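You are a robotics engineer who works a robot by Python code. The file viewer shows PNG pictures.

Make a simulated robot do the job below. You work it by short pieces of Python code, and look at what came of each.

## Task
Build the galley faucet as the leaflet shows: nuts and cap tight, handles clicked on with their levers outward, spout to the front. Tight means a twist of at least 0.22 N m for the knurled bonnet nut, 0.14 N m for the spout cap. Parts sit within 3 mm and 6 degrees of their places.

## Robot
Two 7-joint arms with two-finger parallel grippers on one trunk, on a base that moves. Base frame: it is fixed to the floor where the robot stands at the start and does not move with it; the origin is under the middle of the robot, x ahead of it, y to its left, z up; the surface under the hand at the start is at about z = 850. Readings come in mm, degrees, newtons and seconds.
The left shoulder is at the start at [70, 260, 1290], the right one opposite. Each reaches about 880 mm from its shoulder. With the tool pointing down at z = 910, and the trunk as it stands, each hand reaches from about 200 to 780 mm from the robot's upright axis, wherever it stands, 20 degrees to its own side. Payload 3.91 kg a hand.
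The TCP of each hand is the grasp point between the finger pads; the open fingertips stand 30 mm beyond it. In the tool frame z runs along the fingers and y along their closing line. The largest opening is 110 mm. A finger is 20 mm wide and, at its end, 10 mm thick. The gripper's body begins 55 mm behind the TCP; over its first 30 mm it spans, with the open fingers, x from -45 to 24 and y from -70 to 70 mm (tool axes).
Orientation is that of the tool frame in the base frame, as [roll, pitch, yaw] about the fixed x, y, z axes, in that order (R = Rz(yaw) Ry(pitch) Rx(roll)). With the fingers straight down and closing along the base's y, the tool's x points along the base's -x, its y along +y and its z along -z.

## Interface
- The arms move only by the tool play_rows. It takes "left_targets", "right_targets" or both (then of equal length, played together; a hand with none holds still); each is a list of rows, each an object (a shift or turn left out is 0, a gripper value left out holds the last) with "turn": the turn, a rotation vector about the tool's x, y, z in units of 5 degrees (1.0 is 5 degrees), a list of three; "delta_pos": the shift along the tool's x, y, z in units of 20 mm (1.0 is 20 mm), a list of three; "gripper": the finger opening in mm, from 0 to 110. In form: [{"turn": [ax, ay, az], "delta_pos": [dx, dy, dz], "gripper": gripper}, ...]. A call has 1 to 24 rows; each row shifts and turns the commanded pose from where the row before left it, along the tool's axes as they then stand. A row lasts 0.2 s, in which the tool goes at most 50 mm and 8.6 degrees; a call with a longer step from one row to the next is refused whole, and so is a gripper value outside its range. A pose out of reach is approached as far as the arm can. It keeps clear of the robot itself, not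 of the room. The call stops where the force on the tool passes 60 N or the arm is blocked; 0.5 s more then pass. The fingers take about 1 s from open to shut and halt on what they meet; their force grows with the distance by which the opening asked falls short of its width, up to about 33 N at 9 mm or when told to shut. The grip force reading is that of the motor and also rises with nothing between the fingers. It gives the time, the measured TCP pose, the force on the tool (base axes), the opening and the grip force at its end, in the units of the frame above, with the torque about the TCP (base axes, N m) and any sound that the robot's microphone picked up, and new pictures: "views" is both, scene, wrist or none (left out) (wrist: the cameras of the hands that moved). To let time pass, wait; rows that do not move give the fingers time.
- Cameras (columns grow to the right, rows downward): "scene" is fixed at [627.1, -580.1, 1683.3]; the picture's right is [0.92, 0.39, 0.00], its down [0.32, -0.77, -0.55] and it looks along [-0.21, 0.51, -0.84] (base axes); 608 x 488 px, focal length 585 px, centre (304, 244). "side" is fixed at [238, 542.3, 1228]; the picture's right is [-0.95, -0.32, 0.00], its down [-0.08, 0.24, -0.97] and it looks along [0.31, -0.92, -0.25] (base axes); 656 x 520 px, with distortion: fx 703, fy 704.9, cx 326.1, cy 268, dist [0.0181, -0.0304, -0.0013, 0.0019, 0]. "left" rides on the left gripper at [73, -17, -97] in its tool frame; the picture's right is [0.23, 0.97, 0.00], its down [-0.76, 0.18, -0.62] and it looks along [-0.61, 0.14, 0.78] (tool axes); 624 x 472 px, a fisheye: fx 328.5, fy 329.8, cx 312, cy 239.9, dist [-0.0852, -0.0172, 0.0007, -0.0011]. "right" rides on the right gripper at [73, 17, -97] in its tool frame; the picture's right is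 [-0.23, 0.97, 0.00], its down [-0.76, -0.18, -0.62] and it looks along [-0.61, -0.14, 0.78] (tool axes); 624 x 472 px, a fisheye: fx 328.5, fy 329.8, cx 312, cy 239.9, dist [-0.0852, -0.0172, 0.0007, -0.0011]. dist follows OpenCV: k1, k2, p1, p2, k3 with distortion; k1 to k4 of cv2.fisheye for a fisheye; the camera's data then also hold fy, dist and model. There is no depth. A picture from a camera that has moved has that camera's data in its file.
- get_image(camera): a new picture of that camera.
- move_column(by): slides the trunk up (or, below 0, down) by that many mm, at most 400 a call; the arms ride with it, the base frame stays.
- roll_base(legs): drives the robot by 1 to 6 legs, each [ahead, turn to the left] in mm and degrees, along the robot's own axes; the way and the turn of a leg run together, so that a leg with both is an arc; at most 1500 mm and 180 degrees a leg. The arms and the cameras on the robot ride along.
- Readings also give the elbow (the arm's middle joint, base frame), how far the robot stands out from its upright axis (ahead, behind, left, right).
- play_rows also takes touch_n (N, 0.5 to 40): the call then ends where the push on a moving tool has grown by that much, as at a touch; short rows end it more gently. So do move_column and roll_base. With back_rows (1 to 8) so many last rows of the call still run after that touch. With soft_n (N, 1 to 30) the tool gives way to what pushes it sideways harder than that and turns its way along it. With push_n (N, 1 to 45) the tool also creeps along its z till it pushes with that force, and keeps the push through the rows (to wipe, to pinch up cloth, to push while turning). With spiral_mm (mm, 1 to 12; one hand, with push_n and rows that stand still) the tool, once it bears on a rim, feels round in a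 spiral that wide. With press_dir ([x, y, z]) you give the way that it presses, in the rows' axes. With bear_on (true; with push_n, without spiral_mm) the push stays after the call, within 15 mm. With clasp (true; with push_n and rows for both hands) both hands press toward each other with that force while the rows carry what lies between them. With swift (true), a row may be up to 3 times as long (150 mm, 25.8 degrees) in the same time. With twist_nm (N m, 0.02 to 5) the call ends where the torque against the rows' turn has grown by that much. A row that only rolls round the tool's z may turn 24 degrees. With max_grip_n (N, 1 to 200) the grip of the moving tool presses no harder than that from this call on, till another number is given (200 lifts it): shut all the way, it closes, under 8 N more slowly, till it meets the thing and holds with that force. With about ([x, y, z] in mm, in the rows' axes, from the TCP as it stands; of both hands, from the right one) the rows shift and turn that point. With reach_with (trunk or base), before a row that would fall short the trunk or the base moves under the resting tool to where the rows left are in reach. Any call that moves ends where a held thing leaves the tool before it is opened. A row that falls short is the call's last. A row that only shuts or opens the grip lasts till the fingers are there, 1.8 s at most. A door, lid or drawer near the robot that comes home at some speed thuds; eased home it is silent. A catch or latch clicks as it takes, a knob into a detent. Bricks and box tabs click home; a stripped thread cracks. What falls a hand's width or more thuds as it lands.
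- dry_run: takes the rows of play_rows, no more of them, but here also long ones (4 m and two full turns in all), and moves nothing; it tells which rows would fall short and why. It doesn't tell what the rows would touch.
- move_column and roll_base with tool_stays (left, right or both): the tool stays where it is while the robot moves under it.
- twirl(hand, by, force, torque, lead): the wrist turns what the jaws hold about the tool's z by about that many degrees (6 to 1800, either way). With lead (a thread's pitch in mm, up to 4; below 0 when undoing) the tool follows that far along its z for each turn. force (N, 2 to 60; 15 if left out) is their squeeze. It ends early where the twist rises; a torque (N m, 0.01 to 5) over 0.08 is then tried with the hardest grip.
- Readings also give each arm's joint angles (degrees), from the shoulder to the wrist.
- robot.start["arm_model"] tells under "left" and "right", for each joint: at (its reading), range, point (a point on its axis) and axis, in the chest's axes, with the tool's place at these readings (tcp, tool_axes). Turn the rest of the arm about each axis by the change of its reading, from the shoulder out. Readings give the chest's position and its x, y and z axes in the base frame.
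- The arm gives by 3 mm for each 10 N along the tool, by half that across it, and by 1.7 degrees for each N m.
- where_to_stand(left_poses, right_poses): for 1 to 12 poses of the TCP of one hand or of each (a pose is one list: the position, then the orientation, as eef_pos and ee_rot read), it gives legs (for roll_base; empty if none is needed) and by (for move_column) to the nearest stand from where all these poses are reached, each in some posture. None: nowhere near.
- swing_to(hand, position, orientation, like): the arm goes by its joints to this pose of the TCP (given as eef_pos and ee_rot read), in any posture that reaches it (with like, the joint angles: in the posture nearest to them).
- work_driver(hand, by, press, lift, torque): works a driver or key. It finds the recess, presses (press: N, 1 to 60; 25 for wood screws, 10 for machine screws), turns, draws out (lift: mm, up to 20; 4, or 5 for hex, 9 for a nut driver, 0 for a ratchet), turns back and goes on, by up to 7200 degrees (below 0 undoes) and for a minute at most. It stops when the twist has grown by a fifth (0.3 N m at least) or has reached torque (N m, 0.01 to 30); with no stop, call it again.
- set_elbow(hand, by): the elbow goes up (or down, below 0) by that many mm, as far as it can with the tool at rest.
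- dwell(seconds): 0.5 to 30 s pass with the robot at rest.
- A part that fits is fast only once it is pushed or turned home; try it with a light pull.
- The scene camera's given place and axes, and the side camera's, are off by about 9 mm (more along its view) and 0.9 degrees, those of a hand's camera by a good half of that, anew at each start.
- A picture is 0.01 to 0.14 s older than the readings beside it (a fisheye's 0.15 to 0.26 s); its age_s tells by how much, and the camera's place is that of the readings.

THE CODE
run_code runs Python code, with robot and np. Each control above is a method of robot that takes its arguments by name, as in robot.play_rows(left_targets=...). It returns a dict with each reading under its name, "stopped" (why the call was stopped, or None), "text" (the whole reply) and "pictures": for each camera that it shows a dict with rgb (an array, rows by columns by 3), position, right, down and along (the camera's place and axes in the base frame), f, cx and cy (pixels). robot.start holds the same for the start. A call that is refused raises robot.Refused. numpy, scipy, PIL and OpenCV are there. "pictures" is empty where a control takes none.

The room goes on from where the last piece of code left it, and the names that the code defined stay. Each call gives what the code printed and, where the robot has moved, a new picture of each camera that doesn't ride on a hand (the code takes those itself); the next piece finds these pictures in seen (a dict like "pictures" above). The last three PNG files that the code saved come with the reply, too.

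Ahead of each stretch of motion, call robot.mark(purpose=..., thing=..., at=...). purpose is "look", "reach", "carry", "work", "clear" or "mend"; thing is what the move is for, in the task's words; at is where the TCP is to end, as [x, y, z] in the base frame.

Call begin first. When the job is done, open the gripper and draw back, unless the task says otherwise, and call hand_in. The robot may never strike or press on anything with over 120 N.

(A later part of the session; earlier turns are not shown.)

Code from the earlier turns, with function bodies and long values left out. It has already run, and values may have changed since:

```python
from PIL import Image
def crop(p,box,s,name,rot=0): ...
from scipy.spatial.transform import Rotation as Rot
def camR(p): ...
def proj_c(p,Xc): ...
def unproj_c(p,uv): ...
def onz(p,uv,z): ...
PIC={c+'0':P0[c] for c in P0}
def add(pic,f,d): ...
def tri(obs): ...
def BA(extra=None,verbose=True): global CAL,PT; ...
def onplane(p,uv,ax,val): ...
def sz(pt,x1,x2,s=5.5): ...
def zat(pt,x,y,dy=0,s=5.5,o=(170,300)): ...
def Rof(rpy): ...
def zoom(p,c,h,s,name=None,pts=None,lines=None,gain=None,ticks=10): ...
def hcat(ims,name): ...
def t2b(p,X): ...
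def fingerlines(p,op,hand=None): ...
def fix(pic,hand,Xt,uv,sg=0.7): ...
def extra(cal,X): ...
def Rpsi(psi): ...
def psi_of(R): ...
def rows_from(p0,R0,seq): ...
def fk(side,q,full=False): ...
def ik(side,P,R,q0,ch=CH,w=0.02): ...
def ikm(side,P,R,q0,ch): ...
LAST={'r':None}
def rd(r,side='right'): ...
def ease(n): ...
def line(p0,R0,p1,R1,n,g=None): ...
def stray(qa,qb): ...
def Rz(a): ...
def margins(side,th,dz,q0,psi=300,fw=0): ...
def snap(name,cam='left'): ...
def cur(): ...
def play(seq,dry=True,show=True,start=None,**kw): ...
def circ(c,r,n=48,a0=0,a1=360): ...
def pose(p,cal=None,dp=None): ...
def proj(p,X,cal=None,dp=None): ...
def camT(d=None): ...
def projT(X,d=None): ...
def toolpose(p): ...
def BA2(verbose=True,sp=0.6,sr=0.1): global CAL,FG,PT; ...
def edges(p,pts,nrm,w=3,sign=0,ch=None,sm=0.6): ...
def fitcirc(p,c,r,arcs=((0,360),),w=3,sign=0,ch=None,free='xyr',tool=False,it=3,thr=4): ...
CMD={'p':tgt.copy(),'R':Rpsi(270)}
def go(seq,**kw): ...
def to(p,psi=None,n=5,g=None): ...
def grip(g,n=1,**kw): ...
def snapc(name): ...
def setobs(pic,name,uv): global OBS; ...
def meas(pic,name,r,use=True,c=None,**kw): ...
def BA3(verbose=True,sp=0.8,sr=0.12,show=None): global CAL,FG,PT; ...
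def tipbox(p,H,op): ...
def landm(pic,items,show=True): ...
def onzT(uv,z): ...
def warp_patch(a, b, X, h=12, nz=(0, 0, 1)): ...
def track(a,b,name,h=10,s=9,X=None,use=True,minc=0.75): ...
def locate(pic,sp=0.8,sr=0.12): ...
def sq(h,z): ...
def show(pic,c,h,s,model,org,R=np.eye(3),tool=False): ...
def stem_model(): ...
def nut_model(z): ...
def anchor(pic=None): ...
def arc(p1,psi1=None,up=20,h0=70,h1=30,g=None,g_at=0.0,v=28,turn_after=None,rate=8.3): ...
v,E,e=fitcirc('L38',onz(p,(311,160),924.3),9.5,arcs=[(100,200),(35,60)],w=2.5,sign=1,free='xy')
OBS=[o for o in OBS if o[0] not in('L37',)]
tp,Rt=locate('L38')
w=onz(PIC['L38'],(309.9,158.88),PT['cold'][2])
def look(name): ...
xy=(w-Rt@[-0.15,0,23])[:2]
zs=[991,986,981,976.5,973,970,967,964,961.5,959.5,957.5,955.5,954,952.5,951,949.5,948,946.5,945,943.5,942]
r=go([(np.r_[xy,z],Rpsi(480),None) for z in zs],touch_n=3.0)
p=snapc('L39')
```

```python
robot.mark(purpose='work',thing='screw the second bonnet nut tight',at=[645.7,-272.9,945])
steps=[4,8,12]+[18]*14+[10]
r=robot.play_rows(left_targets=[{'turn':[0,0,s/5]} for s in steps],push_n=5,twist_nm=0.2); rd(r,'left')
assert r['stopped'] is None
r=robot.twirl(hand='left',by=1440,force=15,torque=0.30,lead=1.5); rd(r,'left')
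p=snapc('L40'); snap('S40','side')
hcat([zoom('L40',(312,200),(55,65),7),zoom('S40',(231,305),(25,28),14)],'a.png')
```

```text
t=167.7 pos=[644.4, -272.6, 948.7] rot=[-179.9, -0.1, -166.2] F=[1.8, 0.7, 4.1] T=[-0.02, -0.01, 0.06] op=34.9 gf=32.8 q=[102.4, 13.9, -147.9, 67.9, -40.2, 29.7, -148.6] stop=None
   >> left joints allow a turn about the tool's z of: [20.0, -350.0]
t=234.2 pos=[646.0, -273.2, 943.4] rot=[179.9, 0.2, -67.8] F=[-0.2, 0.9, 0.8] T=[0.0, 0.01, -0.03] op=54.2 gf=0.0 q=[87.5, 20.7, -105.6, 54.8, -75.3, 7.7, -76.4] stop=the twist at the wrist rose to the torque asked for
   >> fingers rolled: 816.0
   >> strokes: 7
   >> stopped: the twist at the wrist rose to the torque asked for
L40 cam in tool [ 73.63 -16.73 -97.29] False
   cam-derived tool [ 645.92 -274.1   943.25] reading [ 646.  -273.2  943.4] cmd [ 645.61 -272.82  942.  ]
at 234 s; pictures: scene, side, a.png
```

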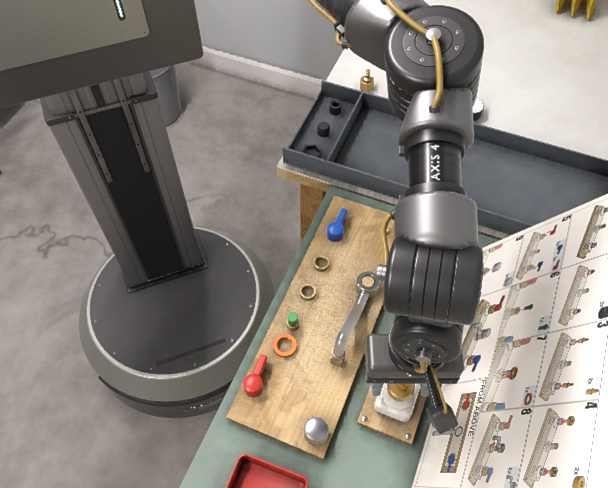

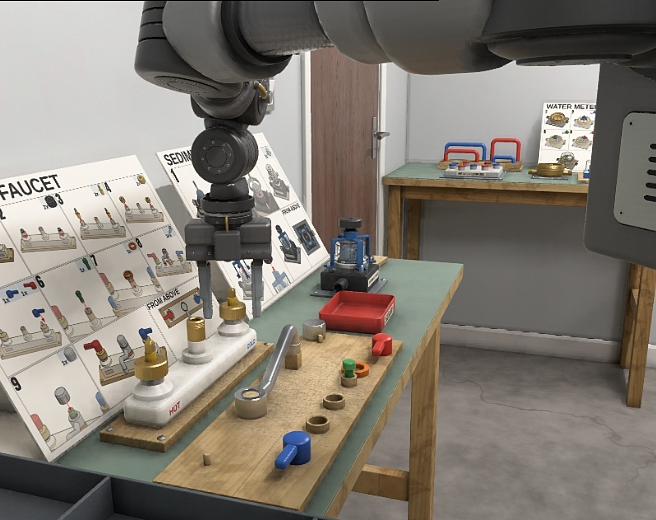

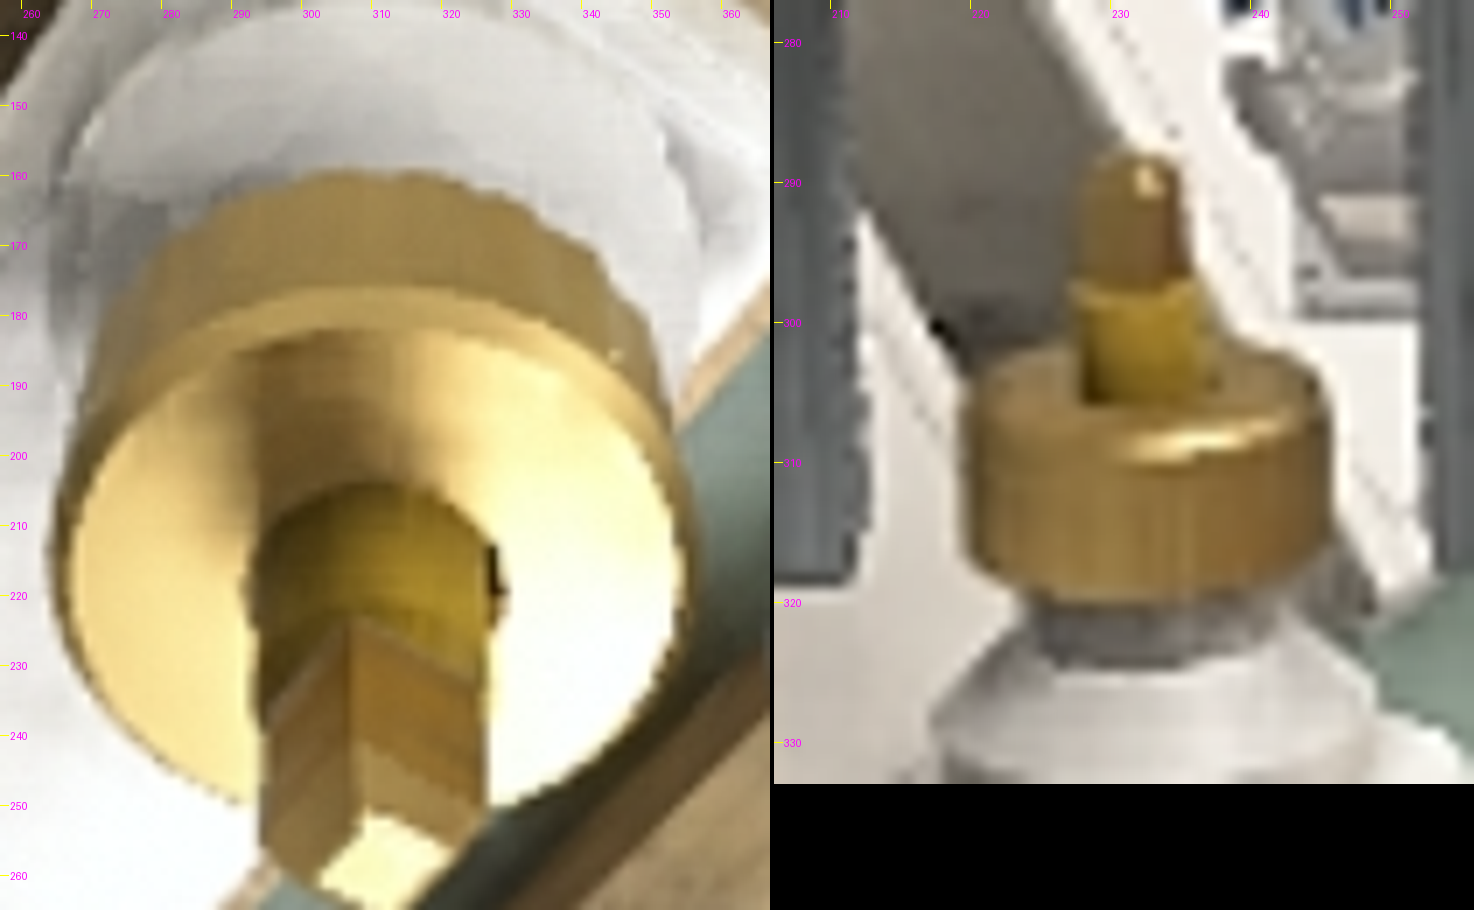

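```python
def sqs(pic,well,c,h,s,yaw=0):
    tp,Rt=toolpose(pic); v=fitcirc(pic,[0,0,15],16.5,tool=True,w=3,free='xy',arcs=[(-120,120)])[0]; print(pic,'nut',v)
    org=np.array([v[0],v[1],15-22.0]); Rr=Rt.T@Rz(yaw)
    return show(pic,c,h,s,stem_model()[:4],org,Rr,tool=True)
hcat([sqs('L33','hot',(311,243),(24,30),12),sqs('L40','cold',(311,243),(24,30),12)],'a.png')
anchor('L40')
tg=np.r_[PT['red'][:2],935]
robot.mark(purpose='reach',thing='red handle',at=[450.2,-333.1,895])
seq=arc(tg,270,up=44,h0=25,h1=80,g=42,g_at=0.3,turn_after=30); print(len(seq),np.array([s[0] for s in seq]).round(0).tolist())
r=go(seq)
p=look('L41')
Image.fromarray(p['rgb']).resize((1248,944),Image.BICUBIC).save('b.png')
zoom('L41',(308,195),(50,62),9,'c.png')
```

```text
L33 nut [-0.1  0.1 15.  16.5]
L40 nut [-0.83  0.19 15.   16.5 ]
anchor [ 645.96 -273.65  943.33] 292.2
13 [[646.0, -274.0, 953.0], [646.0, -274.0, 968.0], [646.0, -274.0, 988.0], [626.0, -280.0, 999.0], [600.0, -288.0, 1002.0], [572.0, -296.0, 1003.0], [543.0, -305.0, 1000.0], [515.0, -314.0, 994.0], [490.0, -321.0, 985.0], [470.0, -327.0, 973.0], [456.0, -331.0, 958.0], [451.0, -333.0, 944.0], [450.0, -333.0, 935.0]]
t=237.1 pos=[448.2, -332.7, 933.9] rot=[179.8, 0.4, -90.3] F=[-0.4, 0.2, -0.1] T=[0.0, 0.0, 0.03] op=41.4 gf=0.1 q=[92.4, 7.8, -114.9, 81.6, -66.3, 6.1, -59.7] stop=None
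   >> left joints allow a turn about the tool's z of: [130.0, -240.0]
L41 cam in tool [ 72.22 -17.74 -97.97] False
   cam-derived tool [ 448.71 -332.03  934.52] reading [ 448.1 -332.6  934. ] cmd [ 450.07 -333.33  935.  ]
at 238 s; pictures: scene, side, a.png, b.png, c.png
```

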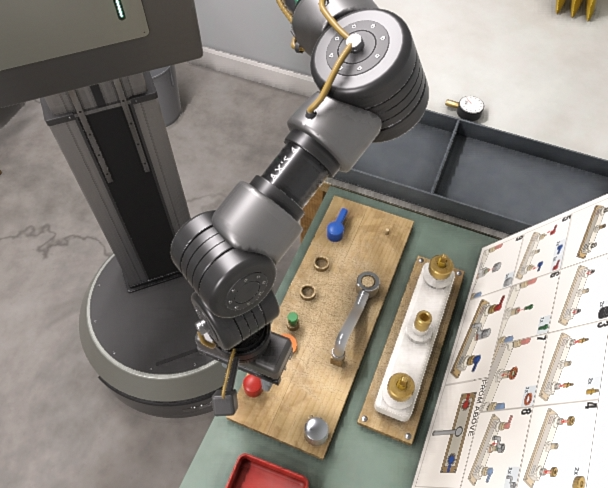

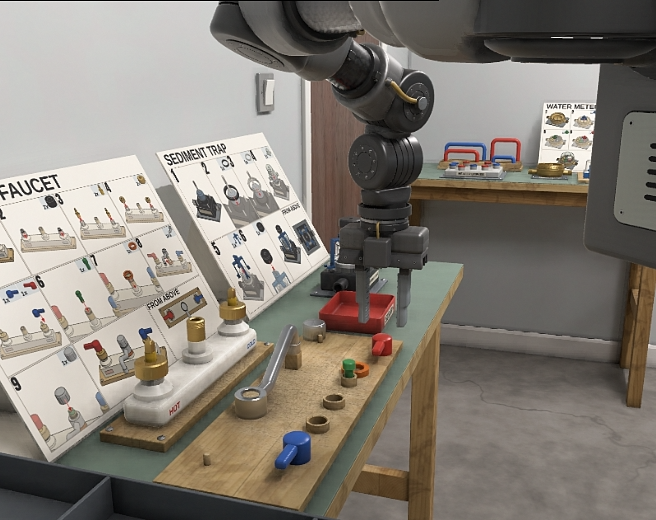

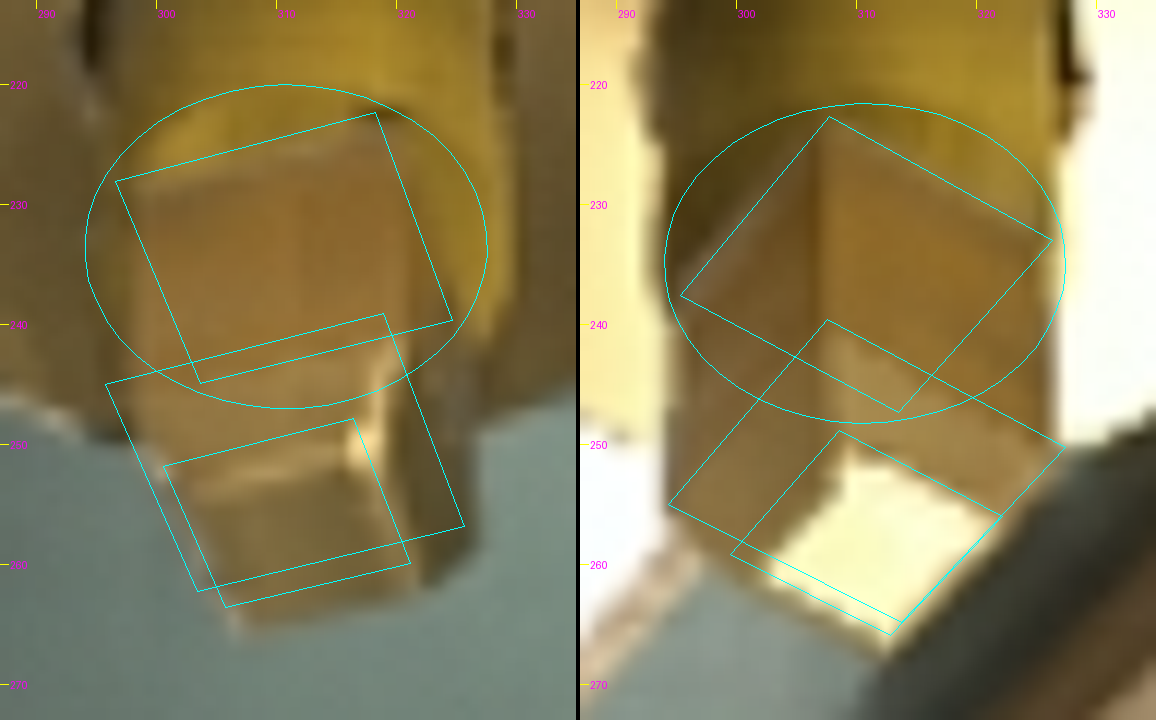

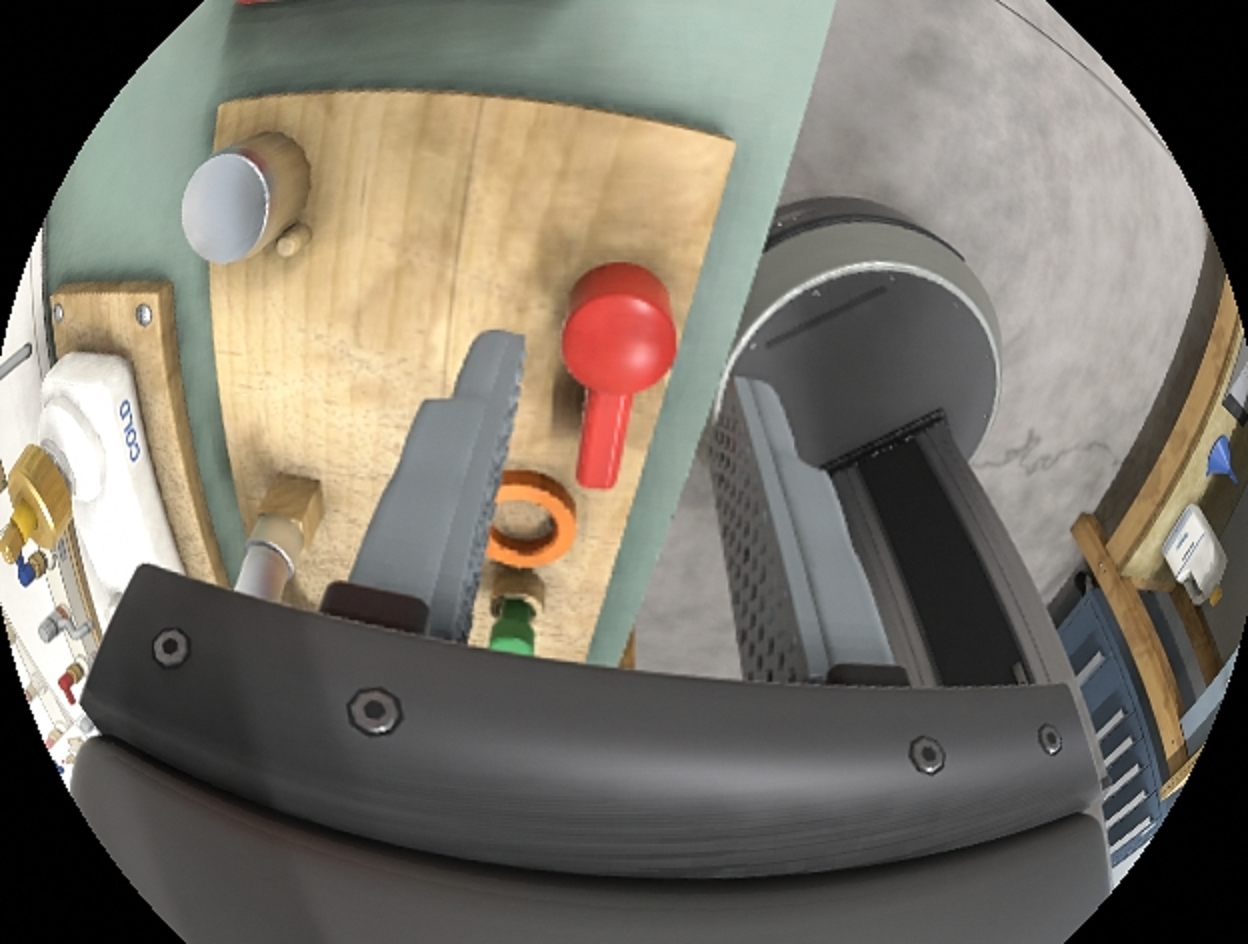

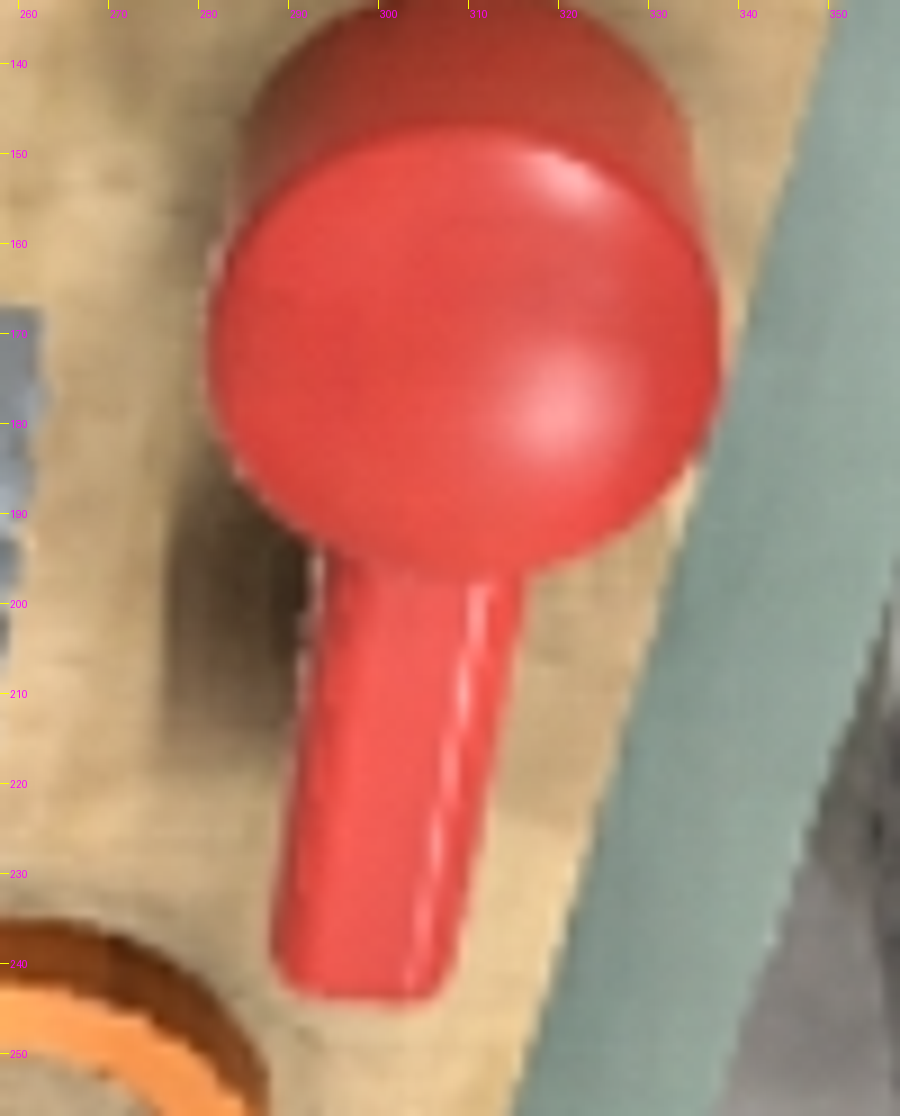

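```python
P=PIC['L41']
ims=[meas('L41','cap',15.5,w=3),meas('L41','ring',11.6,w=3,arcs=[(60,250)],free='xy'),zoom('L41',(368,71),12,12),zoom('L41',(72,157),12,12),zoom('L41',(110,52),12,12)]
hcat(ims,'b.png')
setobs('L41','b_cf',(368,71));setobs('L41','s_cf',(72,157.5));setobs('L41','b_cb',(109.5,51.7))
tp,Rt=locate('L41')
def edgeline(pic,A,B,z,w=3,ch=None,sign=0,n=12,tool=False):
    p=PIC[pic]; pts=np.linspace(A,B,n); d=np.array(B,float)-A; d/=np.linalg.norm(d); nr=np.tile([d[1],-d[0]],(n,1))
    E,sc=edges(p,pts,nr,w,sign,ch); Q=onzT(E,z) if tool else onz(p,E,z); c=Q.mean(0); u=np.linalg.svd(Q[:,:2]-c[:2])[2][0]
    return c,np.degrees(np.arctan2(u[1],u[0]))%180,E
for z in (880,881,882):
    v,E,e=fitcirc('L41',np.r_[PT['red'][:2],z],13.7,arcs=[(-20,50),(130,200)],w=3,ch=(1,-1,0),sign=-1); print(v,e)
vb,E2,e=fitcirc('L41',np.r_[PT['red'][:2],860.2],13.7,arcs=[(210,330)],w=3,ch=(1,-1,0),sign=-1); print('bottom',vb,e)
a=edgeline('L41',(293.5,198),(288.3,236),876,ch=(1,-1,0)); b=edgeline('L41',(316,201),(309,238),876,ch=(1,-1,0)); print(a[:2],b[:2])
zoom('L41',(308,185),(45,65),8,'a.png',pts=np.vstack([E,E2,a[2],b[2]]))
```

```text
L41 cap [ 557.86 -357.22  882.85   15.75] 0.12 [111.18 104.66]
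L41 ring [ 465.27 -254.86  867.15   11.6 ] 0.24 [260.91 263.25]

 L41 tool [ 449.12 -332.63  934.  ] [179.86   0.39 -90.42] sd [0.27 0.25 0.24] res [0.6 0.1 0.2 0.7 1.4]
[ 449.43 -331.79  880.     13.93] 0.051371406311131906
[ 449.54 -332.3   881.     13.83] 0.04988750393750774
[ 449.64 -332.8   882.     13.73] 0.047929736664944045
bottom [ 449.64 -332.86  860.2    13.64] 0.04937159070386432
(array([ 453.12, -301.5 ,  876.  ]), np.float64(93.53526853427068)) (array([ 441.68, -302.3 ,  876.  ]), np.float64(93.1415859191522))
at 238 s; pictures: b.png, a.png
```

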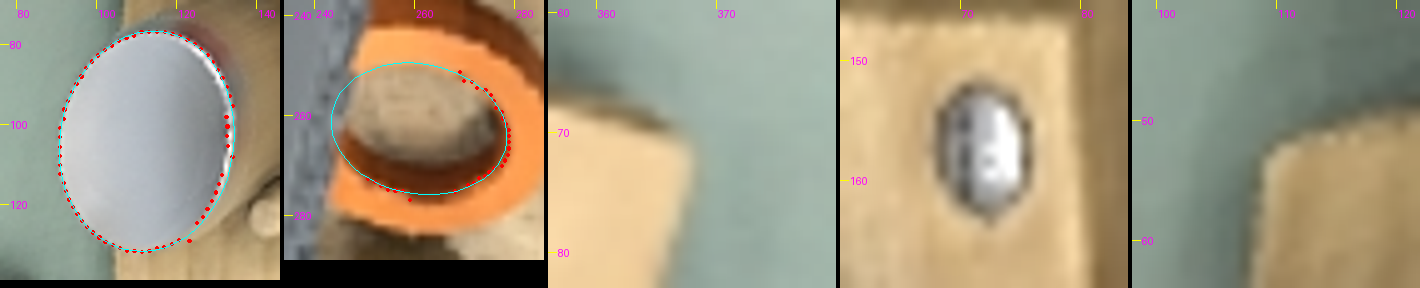

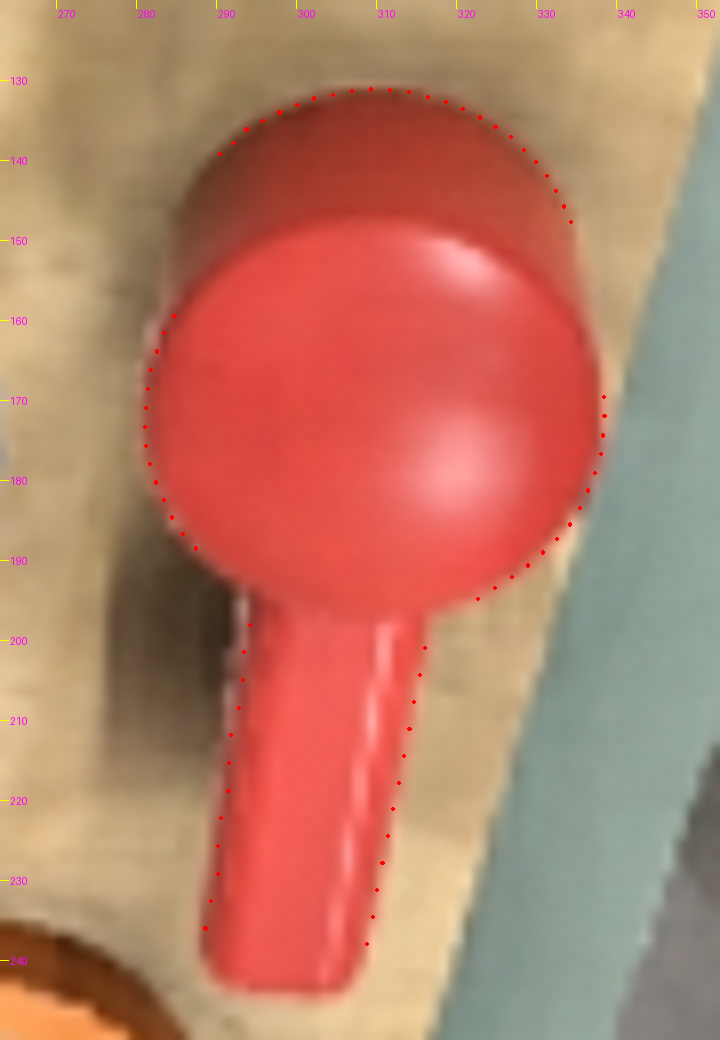

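```python
CMD['p']=tp.copy(); CMD['R']=Rot.from_euler('xyz',[180,0.15,-90.35],degrees=True).as_matrix()
hubc=np.array([449.64,-332.83])
tg=np.r_[hubc,894.5]
r=go(to(tg,273.5,n=6,g=36))
r=grip(0)
p=look('L42')
for n in ['cap','b_cf','s_cf','b_cb']: track('L41','L42',n,h=(30 if n=='cap' else 9))
tp,Rt=locate('L42'); zt=tp[2]-882
def handle_in_tool(pic,zt,ch,arcs_top,arcs_bot=[(-55,55)]):
    out=[]
    for z in (zt-1,zt,zt+1):
        v,E,e=fitcirc(pic,[0,0,z],13.7,arcs=arcs_top,w=3,ch=ch,sign=-1,tool=True); vb,E2,e2=fitcirc(pic,[0,0,z+21.8],13.7,arcs=arcs_bot,w=3,ch=ch,sign=-1,tool=True,free='xy'); print('top',v,round(e,2),'bottom',vb,round(e2,2))
    return np.vstack([E,E2])
assert 24<r['left_opening']<29
CMD['p']=tp.copy()
tg=np.r_[PT['hot'][:2]+[-0.6,-0.3],998]
robot.mark(purpose='carry',thing='red handle onto the hot stem',at=[645.6,-69,975])
seq=arc(tg,270,up=25,h0=130,h1=25); print(np.array([s[0] for s in seq]).round(0).tolist())
r=go(seq)
p=look('L43'); snap('S43','side')
E=handle_in_tool('L43',zt,(1,-1,0),[(95,145),(215,255)])
Image.fromarray(p['rgb']).resize((1248,944),Image.BICUBIC).save('a.png')
zoom('L43',(308,215),(55,95),6,'b.png',pts=E)
```

```text
t=239.2 pos=[448.8, -332.5, 895.6] rot=[-180.0, 0.2, -86.3] F=[0.6, -0.7, 0.9] T=[-0.01, 0.02, 0.0] op=35.6 gf=0.2 q=[88.1, 7.0, -115.9, 78.0, -64.1, 3.5, -58.1] stop=None
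   >> left joints allow a turn about the tool's z of: [130.0, -240.0]
t=240.0 pos=[448.7, -332.7, 895.5] rot=[-179.9, 0.2, -86.4] F=[0.0, -0.9, 0.0] T=[0.04, 0.0, 0.01] op=26.1 gf=33.1 q=[88.0, 7.0, -115.9, 77.9, -64.1, 3.5, -58.1] stop=None
   >> left joints allow a turn about the tool's z of: [130.0, -240.0]
L42 cam in tool [ 73.55 -18.47 -99.43] False
   cam-derived tool [ 449.75 -333.25  897.64] reading [ 448.7 -332.7  895.5] cmd [ 449.64 -332.83  894.5 ]
  cap:[-2.8  1.2] 0.93  b_cf:[0.6 1. ] 0.98  s_cf:[-1.8  1.2] 0.92  b_cb:[-2.   0.8] 0.95
 L42 tool [ 449.38 -333.25  895.64] [179.97   0.23 -86.5 ] sd [0.25 0.19 0.19] res [0.1 0.1 0.1 0.2]
[[449.0, -333.0, 905.0], [449.0, -333.0, 919.0], [451.0, -332.0, 938.0], [456.0, -324.0, 959.0], [467.0, -310.0, 978.0], [482.0, -289.0, 993.0], [499.0, -266.0, 1004.0], [518.0, -240.0, 1011.0], [538.0, -214.0, 1016.0], [557.0, -188.0, 1018.0], [576.0, -163.0, 1019.0], [593.0, -139.0, 1018.0], [609.0, -118.0, 1016.0], [622.0, -100.0, 1013.0], [633.0, -85.0, 1009.0], [641.0, -74.0, 1004.0], [645.0, -69.0, 998.0]]
t=244.3 pos=[644.0, -66.4, 996.7] rot=[179.8, -0.2, -89.5] F=[0.4, 0.2, 0.1] T=[0.02, -0.02, 0.04] op=26.1 gf=33.1 q=[105.3, 53.5, -120.4, 102.0, -70.4, 5.3, -86.5] stop=None
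   >> left joints allow a turn about the tool's z of: [90.0, -260.0]
L43 cam in tool [ 73.84 -17.89 -97.61] False
   cam-derived tool [644.7  -67.33 996.88] reading [643.7 -66.4 996.7] cmd [644.92 -69.14 998.  ]
top [-0.4  -0.19 12.64 13.19] 0.03 bottom [ 0.17 -0.28 34.44 13.7 ] 0.05
top [-1.11 -0.05 13.64 13.3 ] 0.04 bottom [-0.26 -0.16 35.44 13.7 ] 0.05
top [-1.78  0.1  14.64 13.45] 0.04 bottom [-0.69 -0.03 36.44 13.7 ] 0.06
at 245 s; pictures: scene, side, a.png, b.png
```

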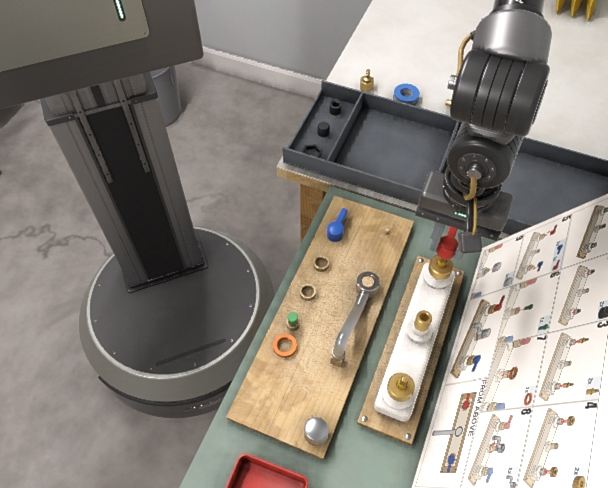

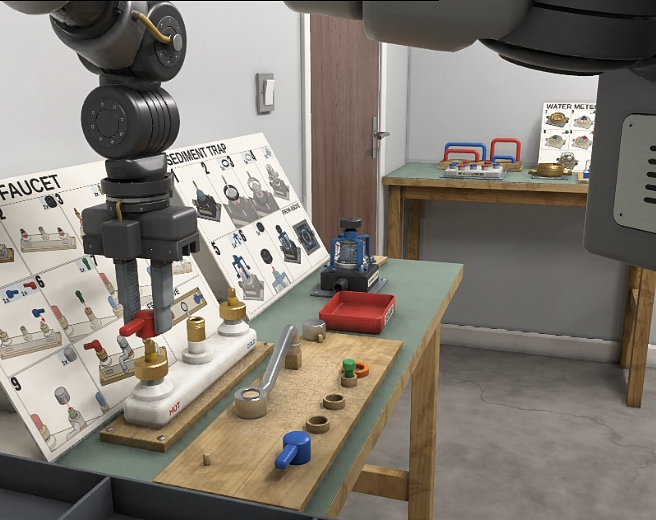

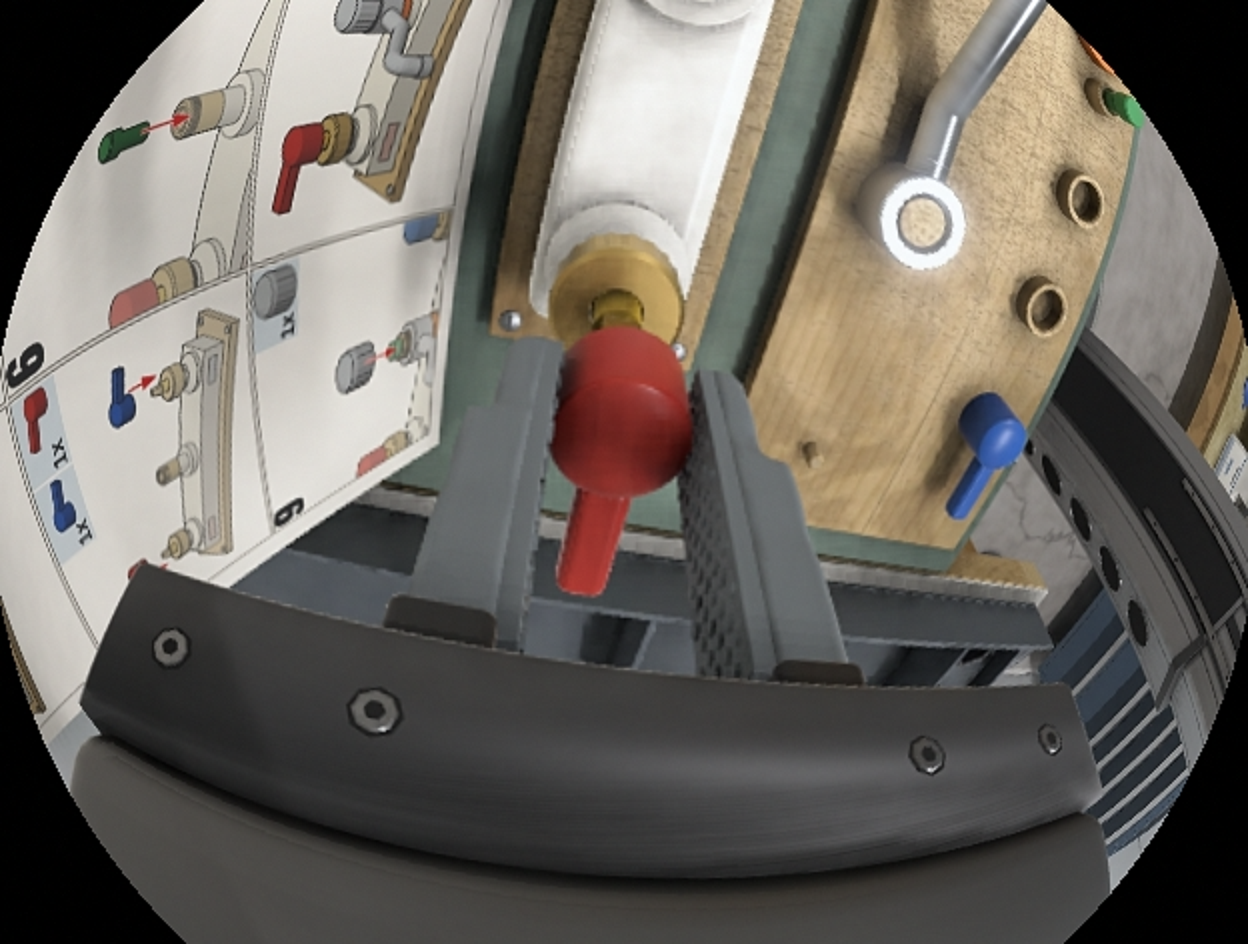

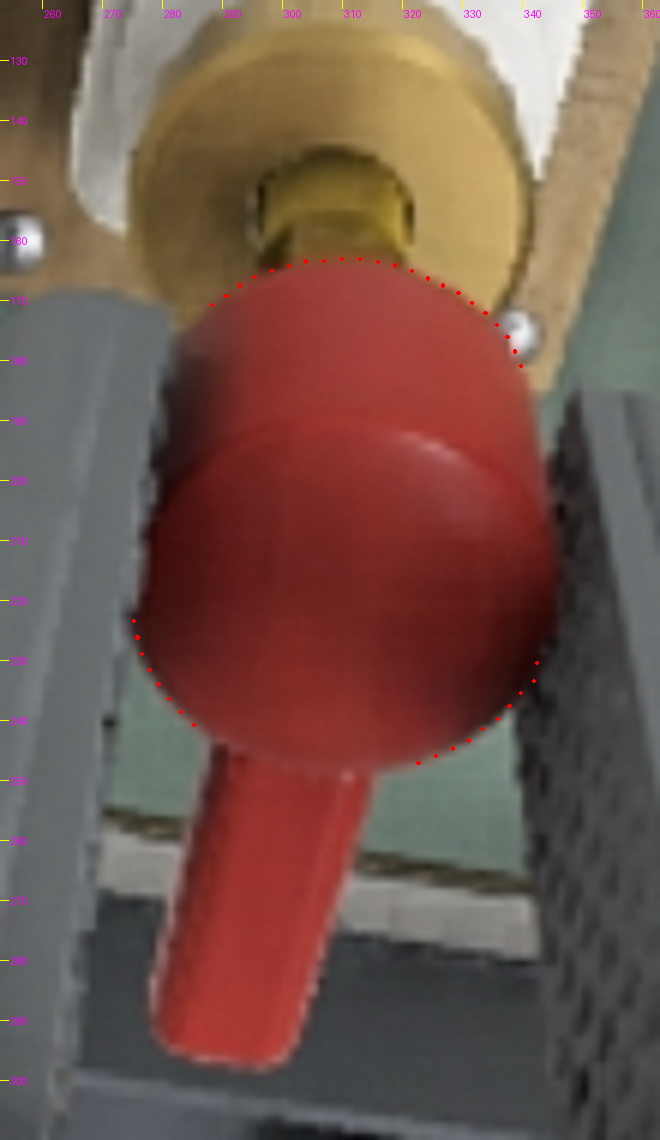

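```python
for n in ['s_hb','hub','blue']: track('L5','L43',n,h=9)
tp,Rt=locate('L43')
v,E,e=fitcirc('L43',np.r_[PT['hot'][:2],929.7],16.5,arcs=[(170,370)],w=2.5); print('nut top',v,e)
v2,E2,e=fitcirc('L43',np.r_[PT['hot'][:2],914.2],18,arcs=[(215,325)],w=2.5,ch=(0,0,1),sign=1,free='xy'); print('nut bottom',v2,e)
v3,E3,e=fitcirc('L43',np.r_[PT['hot'][:2],939.9],6,arcs=[(215,335)],w=2,free='xy'); print('shoulder',v3,e)
print(PT['hot'])
a=edgeline('L43',(287.5,248),(278.5,284),zt+6,ch=(1,-1,0),tool=True); b=edgeline('L43',(314.5,252),(303.5,290),zt+6,ch=(1,-1,0),tool=True); print(a[:2],b[:2])
hcat([zoom('L43',(308,145),(40,32),12,pts=np.vstack([E,E2,E3])),show('L43',(308,155),(18,16),18,stem_model()[2:5],np.r_[PT['hot'][:2],951.9],Rz(90))],'a.png')
S=PIC['S43']; H={'tcp':tp,'Rt':Rt}
hcat([zoom('S43',(146,340),(30,35),10),zoom('S43',(146,340),(30,35),10,lines=[proj(S,t2b(H,circ([-.45,-.1,z],13.6))) for z in (zt,zt+21.8)]+[proj(S,np.r_[PT['hot'][:2],951.9]+l) for l in stem_model()[:4]])],'b.png')
```

```text
s_hb:[-1.  -0.6] 0.97  hub:[-0.4 -0.4] 0.91  blue:[-0.2 -0.2] 0.99
 L43 tool [644.09 -66.83 996.6 ] [179.81  -0.16 -89.56] sd [0.35 0.34 0.34] res [0.1 0.1 0.2]
nut top [645.73 -69.14 929.7   16.37] 0.10168849024200988
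nut bottom [645.75 -68.82 914.2   18.  ] 0.15912423914424423
shoulder [645.48 -68.84 939.9    6.  ] 0.0940293318520995
[645.52 -68.84 924.06]
(array([-31.46,  -5.83,  19.64]), np.float64(2.162976379902261)) (array([-31.95,   6.27,  19.64]), np.float64(0.14329941421226522))
at 245 s; pictures: a.png, b.png
```

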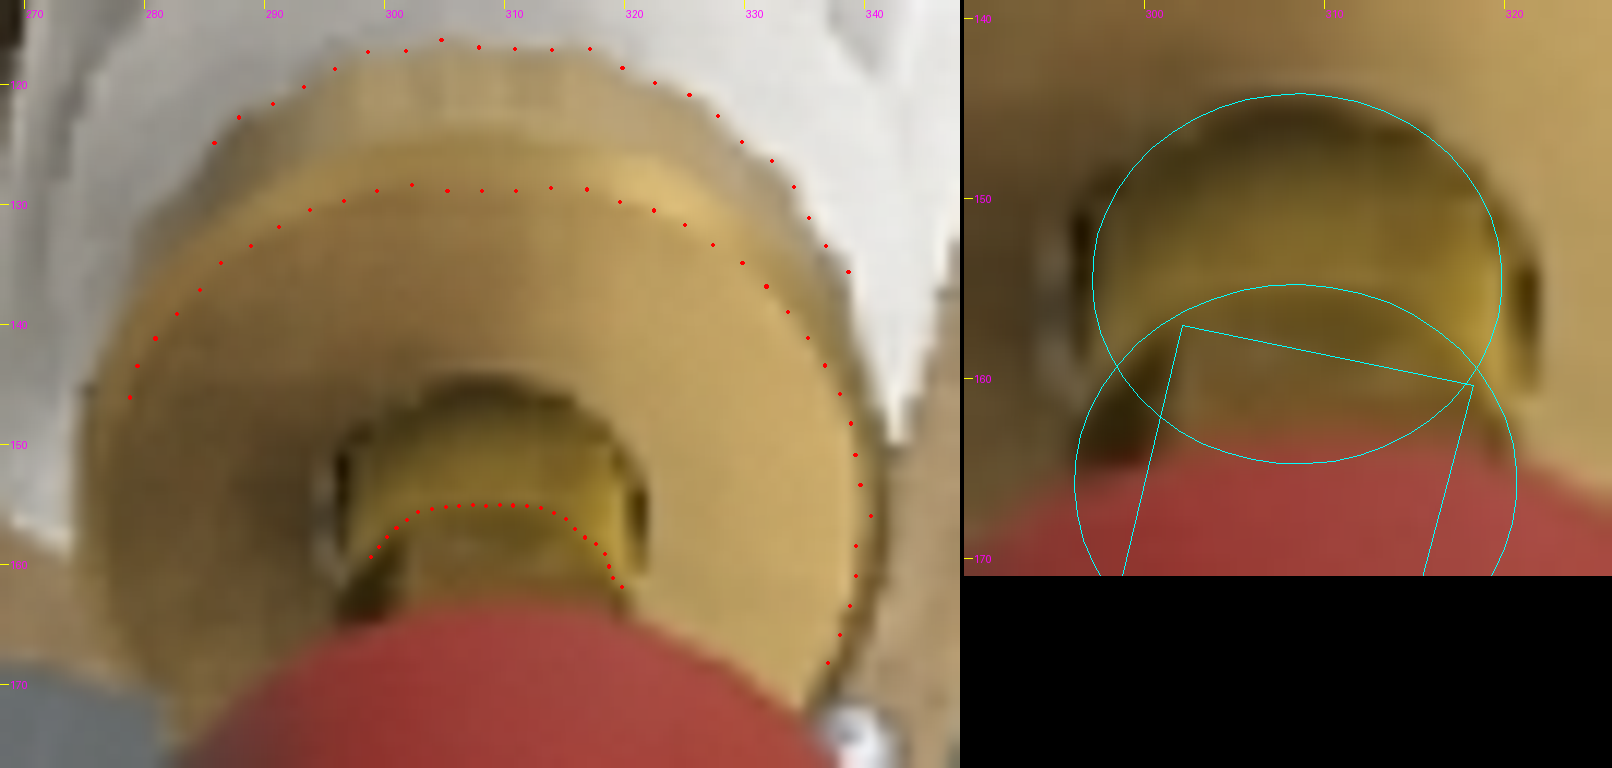

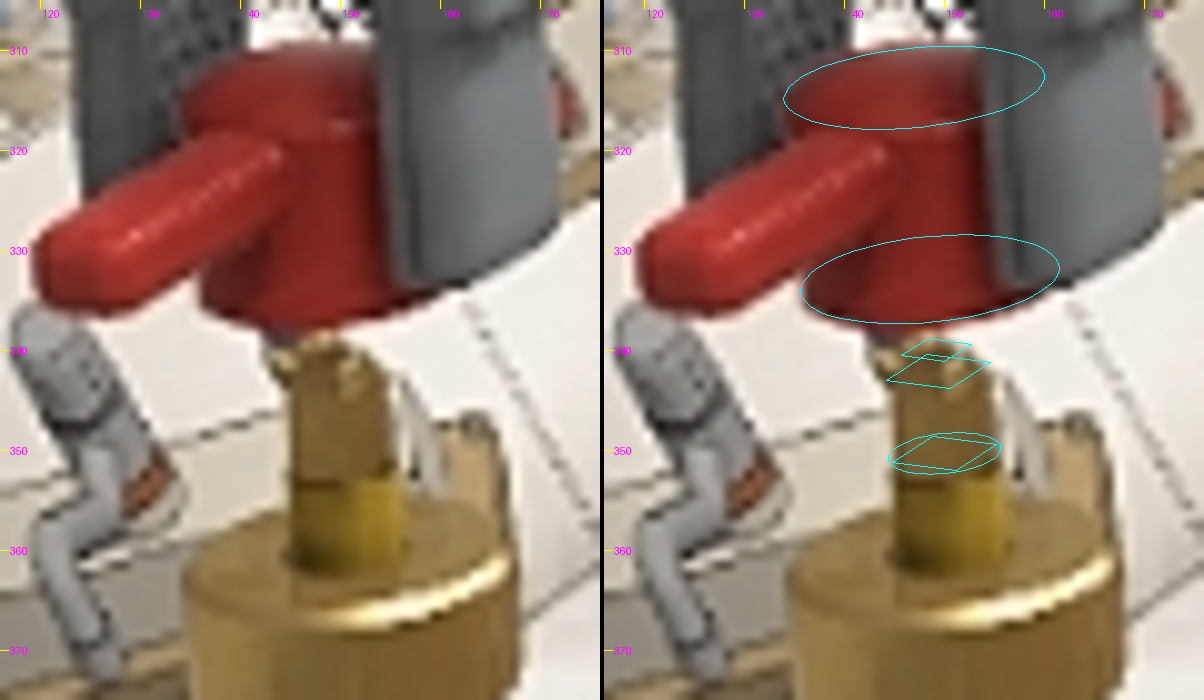

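```python
CMD['p']=tp.copy(); CMD['R']=Rpsi(270.4)
xy=(np.array([645.45,-68.8,0])-Rt@[-0.45,-0.1,35])[:2]; print(xy)
zs=[994.5,992,990,988.5,987,985.5,984,982.5,981,979.5,978,976.5,975,973.5,972,970.5,969]
r=go([(np.r_[xy,z],Rpsi(270),None) for z in zs],touch_n=4.0)
p=snapc('L44'); snap('S44','side')
for n in ['s_hb','hub','blue']: track('L43','L44',n,h=9)
tp,Rt=locate('L44'); print('stem in tool',(np.array([645.45,-68.8,945])-tp)@Rt)
hcat([zoom('L44',(308,200),(50,75),6),zoom('S44',(146,350),(30,35),11)],'a.png')
```

```text
[645.47 -69.15]
t=248.4 pos=[645.6, -69.1, 976.6] rot=[179.9, 0.0, -90.0] F=[-2.6, -1.2, -2.1] T=[0.14, -0.12, -0.08] op=26.1 gf=32.9 q=[102.3, 52.6, -120.6, 100.3, -68.4, 3.8, -87.5] stop=stopped in row 16 (left hand): the force on the tool changed by as much as was asked; the commanded pose now lies on the row's line, as far along as the tool got
   >> left joints allow a turn about the tool's z of: [90.0, -260.0]
   >> heard: snap
   >> stopped in row 16 (left hand): the force on the tool changed by as much as was asked; the commanded pose now lies on the row's line, as far along as the tool got
L44 cam in tool [ 73.   -17.23 -96.93] False
   cam-derived tool [645.78 -69.21 976.13] reading [645.6 -69.1 976.6] cmd [645.47 -69.15 969.  ]
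  s_hb:[-0.6  0.8] 0.35  hub:[-0.2  0.6] 0.88  blue:[0.  0.8] 0.99
 L44 tool [645.73 -69.42 975.89] [179.98   0.02 -90.04] sd [0.39 0.34 0.48] res [0.1 0.2]
stem in tool [-0.61  0.27 30.89]
at 248 s; pictures: scene, side, a.png
```

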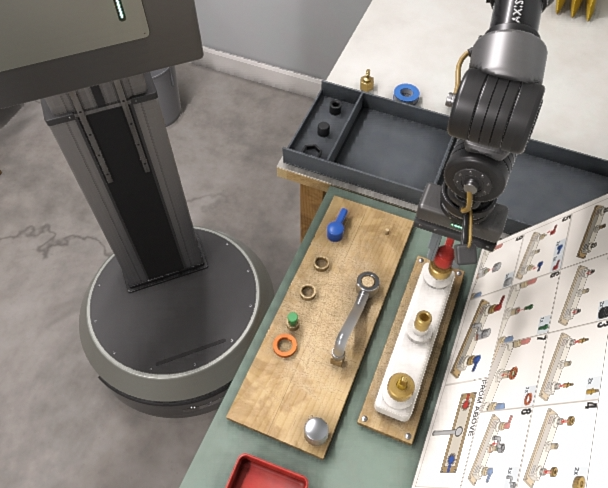

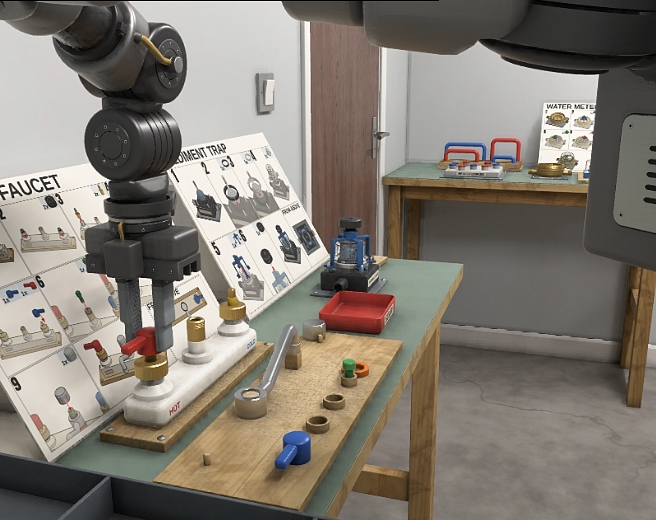

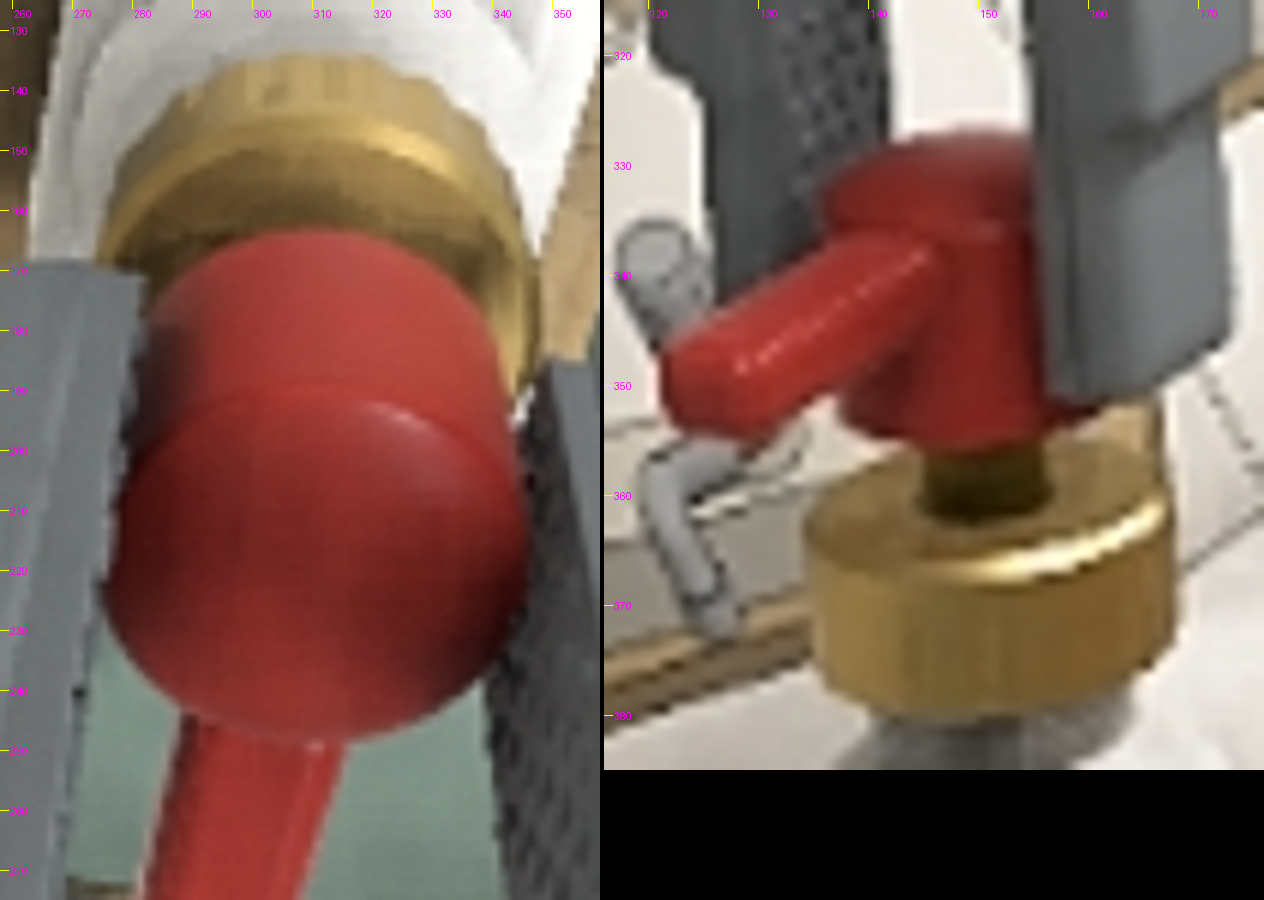

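```python
robot.mark(purpose='work',thing='press the red handle home and check it',at=[645.6,-69.2,976])
r=robot.play_rows(left_targets=[{'delta_pos':[0,0,1.4/20]}]*3+[{}]*2); rd(r,'left')
r=robot.play_rows(left_targets=[{'delta_pos':[0,0,-1.35/20]}]*4+[{}]*2); rd(r,'left')
```

```text
t=249.5 pos=[645.6, -69.1, 976.6] rot=[-180.0, 0.0, -90.0] F=[-1.5, 2.7, 9.5] T=[0.14, -0.05, -0.05] op=26.1 gf=33.4 q=[102.1, 52.5, -120.5, 99.9, -68.3, 3.8, -87.7] stop=None
   >> left joints allow a turn about the tool's z of: [90.0, -260.0]
t=250.8 pos=[645.6, -69.1, 976.6] rot=[-180.0, 0.0, -90.0] F=[-1.8, 0.0, -5.2] T=[0.0, -0.05, 0.03] op=26.1 gf=33.2 q=[102.3, 52.7, -120.4, 100.5, -68.4, 3.6, -87.4] stop=None
   >> left joints allow a turn about the tool's z of: [90.0, -260.0]
at 251 s; pictures: scene, side
```

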